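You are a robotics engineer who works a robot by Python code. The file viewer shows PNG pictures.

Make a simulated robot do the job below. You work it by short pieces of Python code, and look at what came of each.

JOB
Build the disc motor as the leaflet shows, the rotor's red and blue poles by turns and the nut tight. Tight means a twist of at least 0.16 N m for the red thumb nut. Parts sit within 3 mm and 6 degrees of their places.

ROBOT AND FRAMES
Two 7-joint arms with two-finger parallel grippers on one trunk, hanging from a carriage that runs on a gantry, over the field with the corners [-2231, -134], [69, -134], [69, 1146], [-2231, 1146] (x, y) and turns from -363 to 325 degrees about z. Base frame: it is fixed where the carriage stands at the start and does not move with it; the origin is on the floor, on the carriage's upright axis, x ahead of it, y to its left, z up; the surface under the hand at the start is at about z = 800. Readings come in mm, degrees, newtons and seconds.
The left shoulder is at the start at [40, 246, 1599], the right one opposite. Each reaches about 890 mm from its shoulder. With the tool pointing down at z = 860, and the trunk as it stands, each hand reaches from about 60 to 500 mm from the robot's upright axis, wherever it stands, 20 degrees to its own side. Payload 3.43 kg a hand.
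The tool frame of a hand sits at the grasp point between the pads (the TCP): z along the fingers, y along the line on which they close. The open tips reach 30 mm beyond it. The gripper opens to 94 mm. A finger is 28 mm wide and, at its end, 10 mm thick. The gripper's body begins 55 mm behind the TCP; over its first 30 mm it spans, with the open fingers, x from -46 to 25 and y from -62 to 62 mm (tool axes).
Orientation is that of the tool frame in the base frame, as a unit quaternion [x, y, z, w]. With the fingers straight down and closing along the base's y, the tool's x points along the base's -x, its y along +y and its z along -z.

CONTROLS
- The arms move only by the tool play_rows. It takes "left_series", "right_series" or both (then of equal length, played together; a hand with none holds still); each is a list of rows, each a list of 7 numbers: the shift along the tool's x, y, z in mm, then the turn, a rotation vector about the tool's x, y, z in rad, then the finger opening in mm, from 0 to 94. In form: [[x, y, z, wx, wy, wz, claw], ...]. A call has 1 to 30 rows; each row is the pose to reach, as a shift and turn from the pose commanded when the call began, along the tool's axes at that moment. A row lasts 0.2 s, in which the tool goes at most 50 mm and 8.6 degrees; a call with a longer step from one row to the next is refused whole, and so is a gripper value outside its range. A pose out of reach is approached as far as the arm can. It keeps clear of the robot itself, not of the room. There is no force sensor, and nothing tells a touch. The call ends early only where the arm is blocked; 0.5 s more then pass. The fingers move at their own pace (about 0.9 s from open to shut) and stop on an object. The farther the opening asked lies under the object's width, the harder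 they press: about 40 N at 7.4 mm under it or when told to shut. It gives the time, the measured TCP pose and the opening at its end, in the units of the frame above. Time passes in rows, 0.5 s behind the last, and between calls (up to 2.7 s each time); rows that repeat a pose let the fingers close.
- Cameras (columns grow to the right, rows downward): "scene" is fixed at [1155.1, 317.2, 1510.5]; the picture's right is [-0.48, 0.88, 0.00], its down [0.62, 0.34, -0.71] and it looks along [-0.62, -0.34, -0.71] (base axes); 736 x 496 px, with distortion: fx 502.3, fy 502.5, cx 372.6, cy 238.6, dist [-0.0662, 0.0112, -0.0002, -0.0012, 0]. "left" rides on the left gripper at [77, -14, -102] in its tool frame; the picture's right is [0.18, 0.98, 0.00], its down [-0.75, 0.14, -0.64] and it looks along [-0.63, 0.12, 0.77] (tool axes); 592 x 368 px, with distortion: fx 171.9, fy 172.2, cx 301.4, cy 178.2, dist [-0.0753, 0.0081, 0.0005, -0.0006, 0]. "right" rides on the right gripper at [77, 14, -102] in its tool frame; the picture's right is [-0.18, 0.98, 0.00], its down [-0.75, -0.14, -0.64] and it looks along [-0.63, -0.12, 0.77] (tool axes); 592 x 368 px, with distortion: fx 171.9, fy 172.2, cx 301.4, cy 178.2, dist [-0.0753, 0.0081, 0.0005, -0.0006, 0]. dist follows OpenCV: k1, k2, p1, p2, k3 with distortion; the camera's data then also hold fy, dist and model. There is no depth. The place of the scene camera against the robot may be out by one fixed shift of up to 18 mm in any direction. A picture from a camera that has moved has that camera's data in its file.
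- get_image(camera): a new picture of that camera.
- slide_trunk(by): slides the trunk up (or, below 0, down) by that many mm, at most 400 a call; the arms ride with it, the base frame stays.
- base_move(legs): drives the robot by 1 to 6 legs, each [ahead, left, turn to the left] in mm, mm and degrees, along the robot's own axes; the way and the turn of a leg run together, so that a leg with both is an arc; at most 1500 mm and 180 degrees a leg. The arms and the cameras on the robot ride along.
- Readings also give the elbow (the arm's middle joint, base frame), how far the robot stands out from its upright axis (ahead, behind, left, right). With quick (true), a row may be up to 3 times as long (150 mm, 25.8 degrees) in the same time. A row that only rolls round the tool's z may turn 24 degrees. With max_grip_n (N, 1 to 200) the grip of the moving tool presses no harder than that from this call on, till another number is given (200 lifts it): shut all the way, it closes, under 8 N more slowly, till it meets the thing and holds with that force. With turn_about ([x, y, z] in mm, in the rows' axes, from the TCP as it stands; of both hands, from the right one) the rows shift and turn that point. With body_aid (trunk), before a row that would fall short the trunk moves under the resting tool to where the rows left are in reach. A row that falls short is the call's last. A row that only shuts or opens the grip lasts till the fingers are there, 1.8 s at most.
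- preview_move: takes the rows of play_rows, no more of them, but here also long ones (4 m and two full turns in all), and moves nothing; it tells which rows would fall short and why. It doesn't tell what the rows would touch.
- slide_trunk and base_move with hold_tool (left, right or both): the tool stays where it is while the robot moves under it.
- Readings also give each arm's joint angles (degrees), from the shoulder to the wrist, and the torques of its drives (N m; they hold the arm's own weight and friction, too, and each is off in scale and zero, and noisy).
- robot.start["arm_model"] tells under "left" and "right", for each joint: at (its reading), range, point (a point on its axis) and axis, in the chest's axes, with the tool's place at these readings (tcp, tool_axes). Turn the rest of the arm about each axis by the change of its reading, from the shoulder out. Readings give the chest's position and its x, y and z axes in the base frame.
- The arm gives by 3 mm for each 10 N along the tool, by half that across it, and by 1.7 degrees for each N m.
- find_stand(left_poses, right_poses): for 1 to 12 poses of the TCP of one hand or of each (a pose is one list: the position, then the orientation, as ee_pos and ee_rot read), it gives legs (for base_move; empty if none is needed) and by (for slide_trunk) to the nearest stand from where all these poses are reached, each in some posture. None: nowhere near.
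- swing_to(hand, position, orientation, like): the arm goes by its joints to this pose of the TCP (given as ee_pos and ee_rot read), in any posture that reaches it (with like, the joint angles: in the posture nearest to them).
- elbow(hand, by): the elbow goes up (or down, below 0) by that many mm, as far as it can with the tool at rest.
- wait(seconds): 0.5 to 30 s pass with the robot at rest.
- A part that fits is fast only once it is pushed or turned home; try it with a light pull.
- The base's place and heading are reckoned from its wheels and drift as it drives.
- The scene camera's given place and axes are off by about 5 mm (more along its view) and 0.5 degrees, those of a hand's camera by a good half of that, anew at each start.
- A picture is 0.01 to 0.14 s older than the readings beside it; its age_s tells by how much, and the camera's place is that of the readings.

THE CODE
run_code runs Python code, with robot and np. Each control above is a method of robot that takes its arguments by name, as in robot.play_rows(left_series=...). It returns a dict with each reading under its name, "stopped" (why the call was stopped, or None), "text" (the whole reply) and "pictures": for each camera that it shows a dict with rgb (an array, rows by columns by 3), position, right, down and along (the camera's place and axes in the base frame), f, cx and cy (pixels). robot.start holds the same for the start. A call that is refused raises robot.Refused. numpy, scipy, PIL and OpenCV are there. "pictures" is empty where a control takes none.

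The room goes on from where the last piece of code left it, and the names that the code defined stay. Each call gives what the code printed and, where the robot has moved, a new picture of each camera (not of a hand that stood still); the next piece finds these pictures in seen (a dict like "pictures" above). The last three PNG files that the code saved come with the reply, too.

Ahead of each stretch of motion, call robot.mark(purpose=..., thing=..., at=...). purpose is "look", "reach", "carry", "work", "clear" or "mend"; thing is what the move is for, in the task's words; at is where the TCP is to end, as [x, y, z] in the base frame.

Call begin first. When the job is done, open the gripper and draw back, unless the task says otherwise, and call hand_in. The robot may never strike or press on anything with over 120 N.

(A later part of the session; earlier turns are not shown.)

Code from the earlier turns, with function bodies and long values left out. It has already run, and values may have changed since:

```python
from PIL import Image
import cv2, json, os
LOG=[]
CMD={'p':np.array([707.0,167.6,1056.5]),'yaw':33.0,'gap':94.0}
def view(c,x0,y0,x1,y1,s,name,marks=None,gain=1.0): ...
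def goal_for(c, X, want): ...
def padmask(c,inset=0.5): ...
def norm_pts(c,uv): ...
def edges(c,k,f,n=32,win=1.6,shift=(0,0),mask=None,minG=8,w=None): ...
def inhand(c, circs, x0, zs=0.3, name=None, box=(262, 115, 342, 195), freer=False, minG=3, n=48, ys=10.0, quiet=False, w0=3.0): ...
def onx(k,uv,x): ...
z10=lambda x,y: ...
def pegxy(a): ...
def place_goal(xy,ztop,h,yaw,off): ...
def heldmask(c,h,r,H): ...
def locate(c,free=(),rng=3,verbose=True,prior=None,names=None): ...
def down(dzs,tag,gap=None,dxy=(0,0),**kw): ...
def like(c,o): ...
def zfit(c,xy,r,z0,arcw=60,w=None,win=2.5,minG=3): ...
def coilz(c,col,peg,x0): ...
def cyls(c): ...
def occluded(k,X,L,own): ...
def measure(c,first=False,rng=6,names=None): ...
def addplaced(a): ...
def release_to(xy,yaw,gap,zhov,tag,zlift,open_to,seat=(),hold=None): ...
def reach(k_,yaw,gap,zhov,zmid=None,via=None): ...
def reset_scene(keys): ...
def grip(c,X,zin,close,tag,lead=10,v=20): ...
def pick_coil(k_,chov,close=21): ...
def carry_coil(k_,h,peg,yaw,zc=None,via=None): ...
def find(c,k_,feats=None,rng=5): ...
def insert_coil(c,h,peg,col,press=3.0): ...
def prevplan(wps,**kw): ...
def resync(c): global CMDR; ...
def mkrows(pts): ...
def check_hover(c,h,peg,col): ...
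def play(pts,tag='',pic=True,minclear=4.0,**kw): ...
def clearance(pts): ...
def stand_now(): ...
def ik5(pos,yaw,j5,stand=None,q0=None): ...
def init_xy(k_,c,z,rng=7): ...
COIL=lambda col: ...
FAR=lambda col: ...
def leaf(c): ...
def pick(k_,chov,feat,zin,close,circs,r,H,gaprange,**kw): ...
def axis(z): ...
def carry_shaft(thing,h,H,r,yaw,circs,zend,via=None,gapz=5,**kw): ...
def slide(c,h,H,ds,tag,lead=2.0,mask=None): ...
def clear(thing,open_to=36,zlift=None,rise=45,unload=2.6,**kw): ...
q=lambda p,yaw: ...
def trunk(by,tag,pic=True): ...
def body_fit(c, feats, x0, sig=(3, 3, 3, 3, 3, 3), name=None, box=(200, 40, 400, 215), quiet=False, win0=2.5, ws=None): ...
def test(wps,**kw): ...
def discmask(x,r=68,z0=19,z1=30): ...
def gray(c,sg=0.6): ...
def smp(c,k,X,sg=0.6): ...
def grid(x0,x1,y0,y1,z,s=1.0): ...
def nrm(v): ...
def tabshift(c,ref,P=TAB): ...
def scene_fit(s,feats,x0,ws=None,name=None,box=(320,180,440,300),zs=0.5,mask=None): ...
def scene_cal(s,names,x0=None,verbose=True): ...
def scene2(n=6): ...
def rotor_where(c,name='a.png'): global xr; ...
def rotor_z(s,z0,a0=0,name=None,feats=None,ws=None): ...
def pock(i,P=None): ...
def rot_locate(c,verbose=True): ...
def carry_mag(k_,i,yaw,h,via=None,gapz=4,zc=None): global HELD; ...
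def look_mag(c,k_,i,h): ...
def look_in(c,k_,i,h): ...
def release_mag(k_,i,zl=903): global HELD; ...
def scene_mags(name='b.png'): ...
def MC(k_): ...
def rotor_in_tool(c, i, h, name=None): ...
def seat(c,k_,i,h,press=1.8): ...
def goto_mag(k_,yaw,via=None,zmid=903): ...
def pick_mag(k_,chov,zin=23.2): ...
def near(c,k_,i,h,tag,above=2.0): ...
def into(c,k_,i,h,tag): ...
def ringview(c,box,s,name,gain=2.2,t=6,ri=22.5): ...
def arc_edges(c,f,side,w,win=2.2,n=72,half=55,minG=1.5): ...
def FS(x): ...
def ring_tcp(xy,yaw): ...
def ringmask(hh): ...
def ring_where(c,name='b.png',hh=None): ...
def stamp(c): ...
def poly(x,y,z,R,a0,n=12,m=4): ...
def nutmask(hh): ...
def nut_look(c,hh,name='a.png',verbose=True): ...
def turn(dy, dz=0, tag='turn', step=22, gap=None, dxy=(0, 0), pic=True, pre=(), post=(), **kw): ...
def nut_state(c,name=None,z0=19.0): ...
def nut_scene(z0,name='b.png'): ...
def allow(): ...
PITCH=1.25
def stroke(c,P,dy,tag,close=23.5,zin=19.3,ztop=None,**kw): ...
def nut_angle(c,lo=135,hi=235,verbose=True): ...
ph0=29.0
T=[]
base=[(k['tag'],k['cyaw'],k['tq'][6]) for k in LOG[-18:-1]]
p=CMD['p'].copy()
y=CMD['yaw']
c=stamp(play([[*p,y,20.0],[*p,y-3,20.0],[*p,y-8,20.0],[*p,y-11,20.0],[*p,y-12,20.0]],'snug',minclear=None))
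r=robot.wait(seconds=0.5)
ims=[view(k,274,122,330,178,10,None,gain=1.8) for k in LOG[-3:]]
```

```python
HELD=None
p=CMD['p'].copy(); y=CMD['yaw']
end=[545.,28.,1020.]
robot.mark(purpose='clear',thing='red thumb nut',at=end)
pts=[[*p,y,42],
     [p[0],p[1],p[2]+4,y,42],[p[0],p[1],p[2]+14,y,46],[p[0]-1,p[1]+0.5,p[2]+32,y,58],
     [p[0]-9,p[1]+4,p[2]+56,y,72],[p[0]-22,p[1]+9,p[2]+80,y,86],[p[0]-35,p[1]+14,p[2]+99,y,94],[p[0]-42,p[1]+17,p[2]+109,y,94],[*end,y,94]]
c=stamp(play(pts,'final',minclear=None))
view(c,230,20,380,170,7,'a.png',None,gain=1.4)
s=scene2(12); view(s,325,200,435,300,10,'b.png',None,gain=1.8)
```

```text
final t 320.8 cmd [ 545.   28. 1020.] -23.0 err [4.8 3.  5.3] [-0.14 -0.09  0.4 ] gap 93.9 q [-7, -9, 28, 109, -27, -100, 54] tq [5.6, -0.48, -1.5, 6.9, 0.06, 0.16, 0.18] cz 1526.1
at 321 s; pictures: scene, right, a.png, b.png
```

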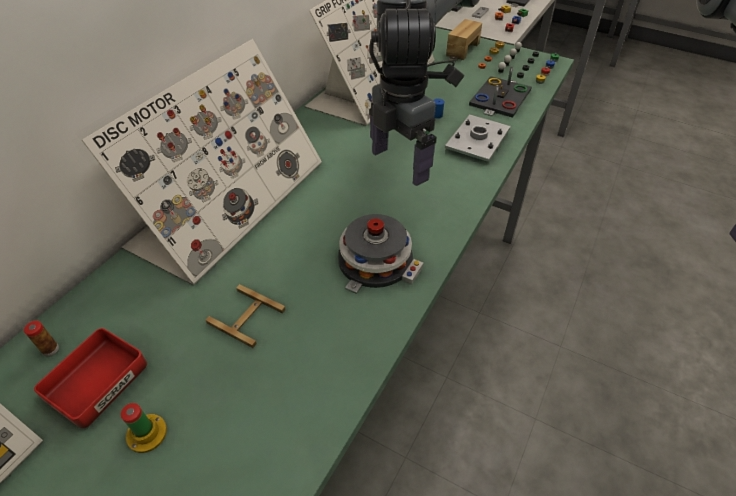

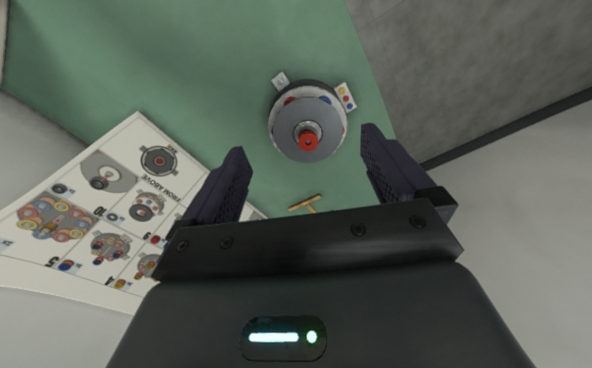

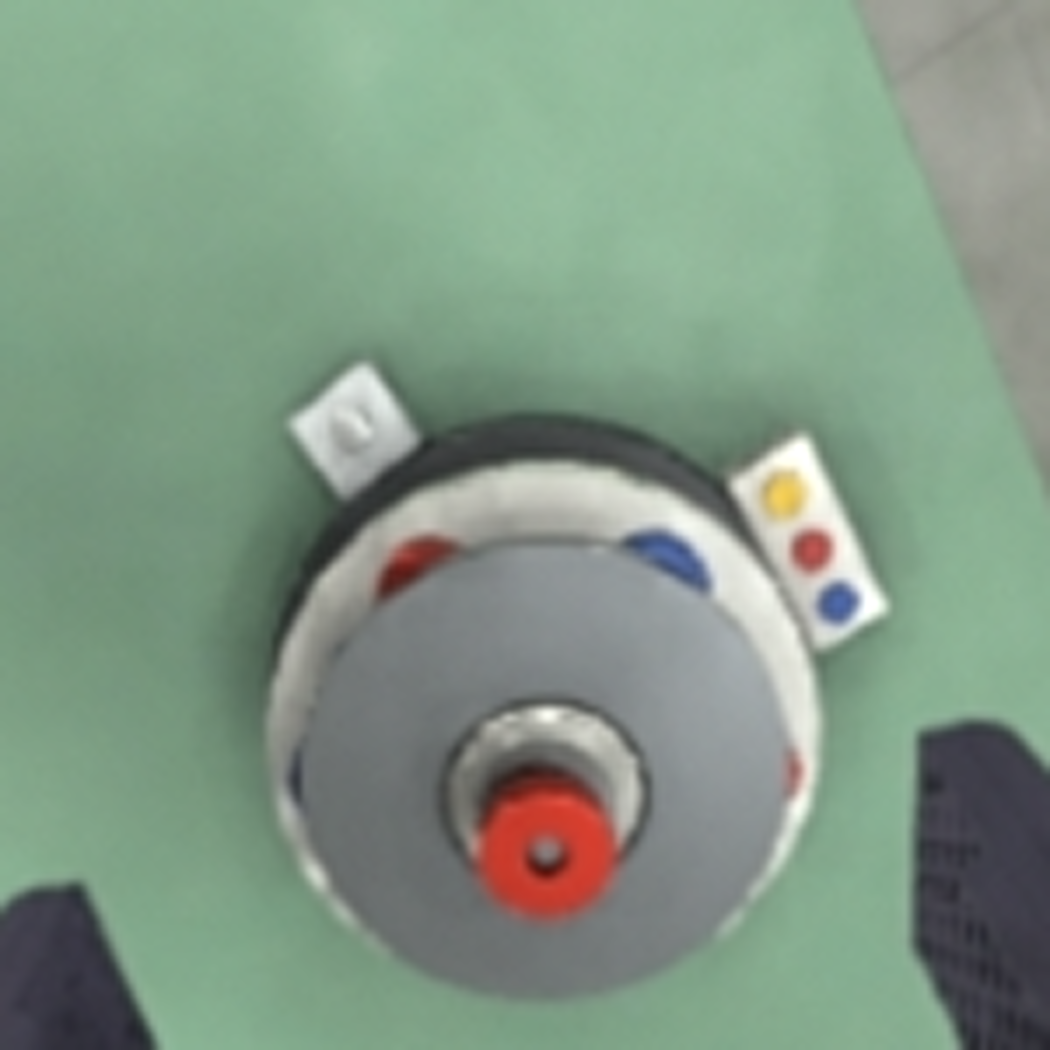

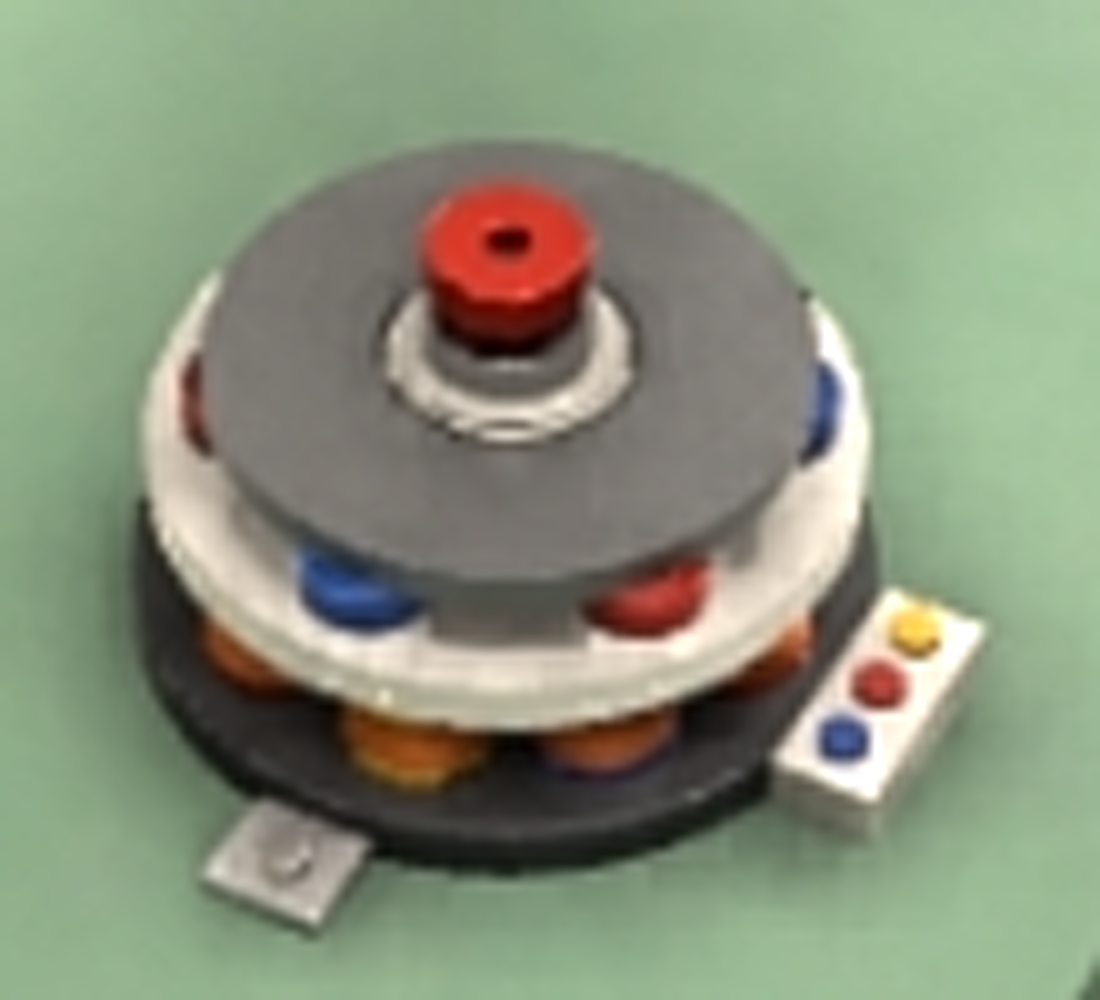

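```python
nut_scene(892.4,name=None)
s=scene2(8); s0=robot.start['pictures']['scene']['rgb'].astype(np.float32)
a=cv2.GaussianBlur(s0,(0,0),1); b=cv2.GaussianBlur(s['img'].astype(np.float32),(0,0),1); b*=np.median(a)/np.median(b)
d=np.clip(np.abs(a-b).max(2)*4,0,255)
top=np.hstack([np.clip(s0*1.3,0,255),np.clip(s['img']*1.3,0,255)])
bot=np.hstack([np.dstack([d]*3),view(s,80,40,325,205,3,None,None,gain=1.5)[:495,:735].astype(np.float32).repeat(1,0).copy() if False else cv2.resize(np.clip(s['img'][40:290,80:330]*1.5,0,255),(736,496),interpolation=cv2.INTER_CUBIC)])
Image.fromarray(np.clip(np.vstack([top,bot]),0,255).astype(np.uint8)).save('a.png')
```

```text
scene nut top z (hole, rim) [892.85, 892.48]
at 321 s; pictures: a.png
```

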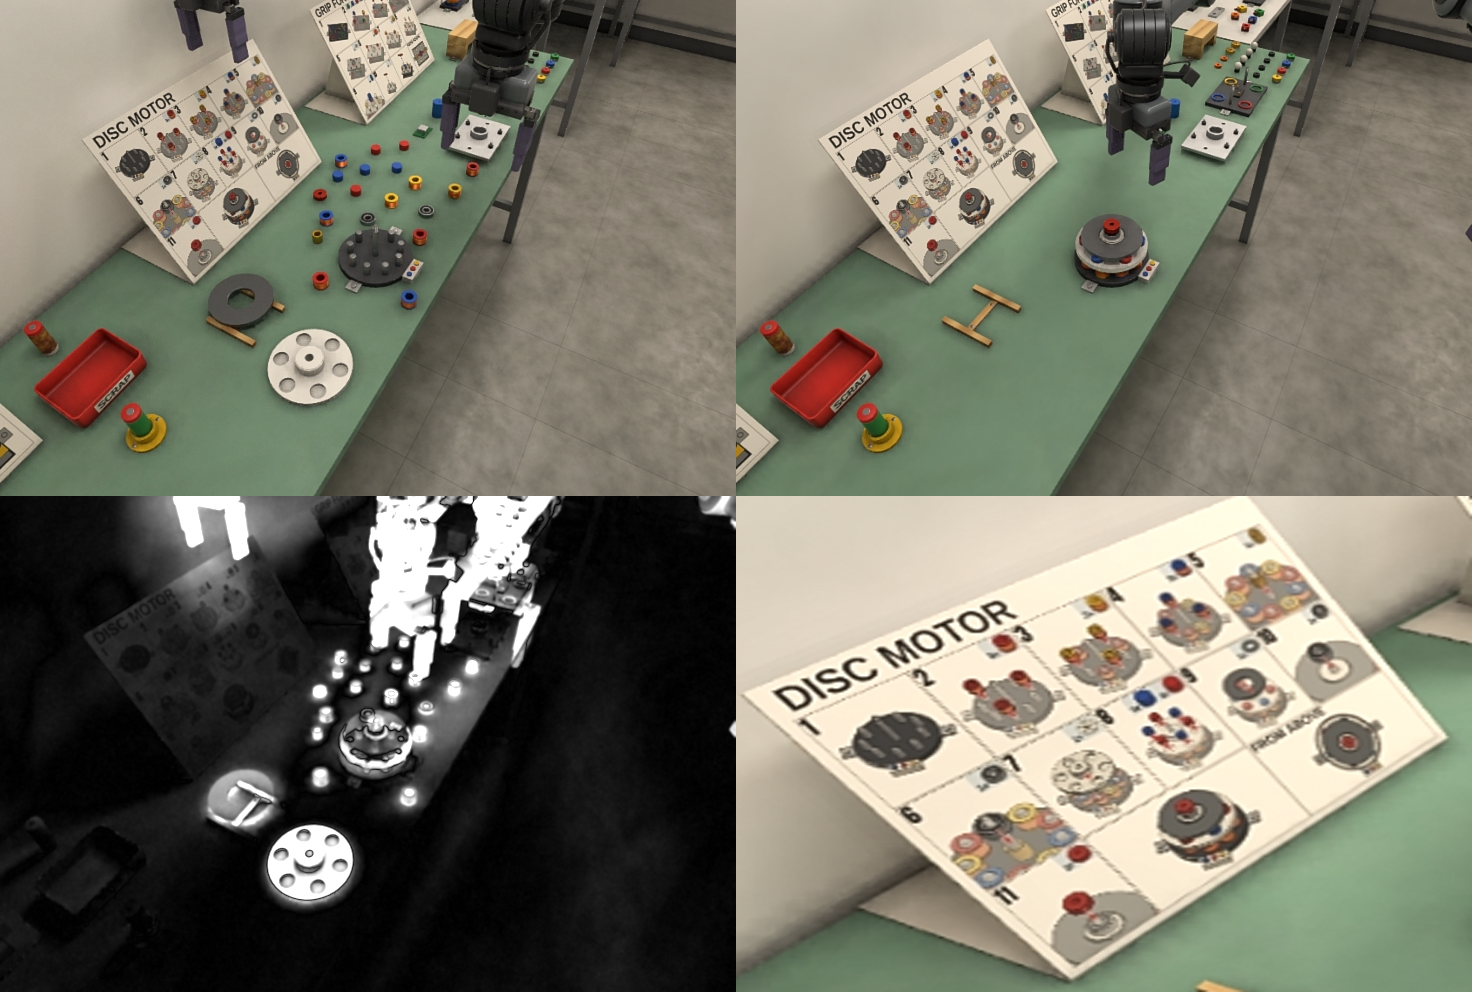

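Request:
hand_in()

```text
Handed in.
```

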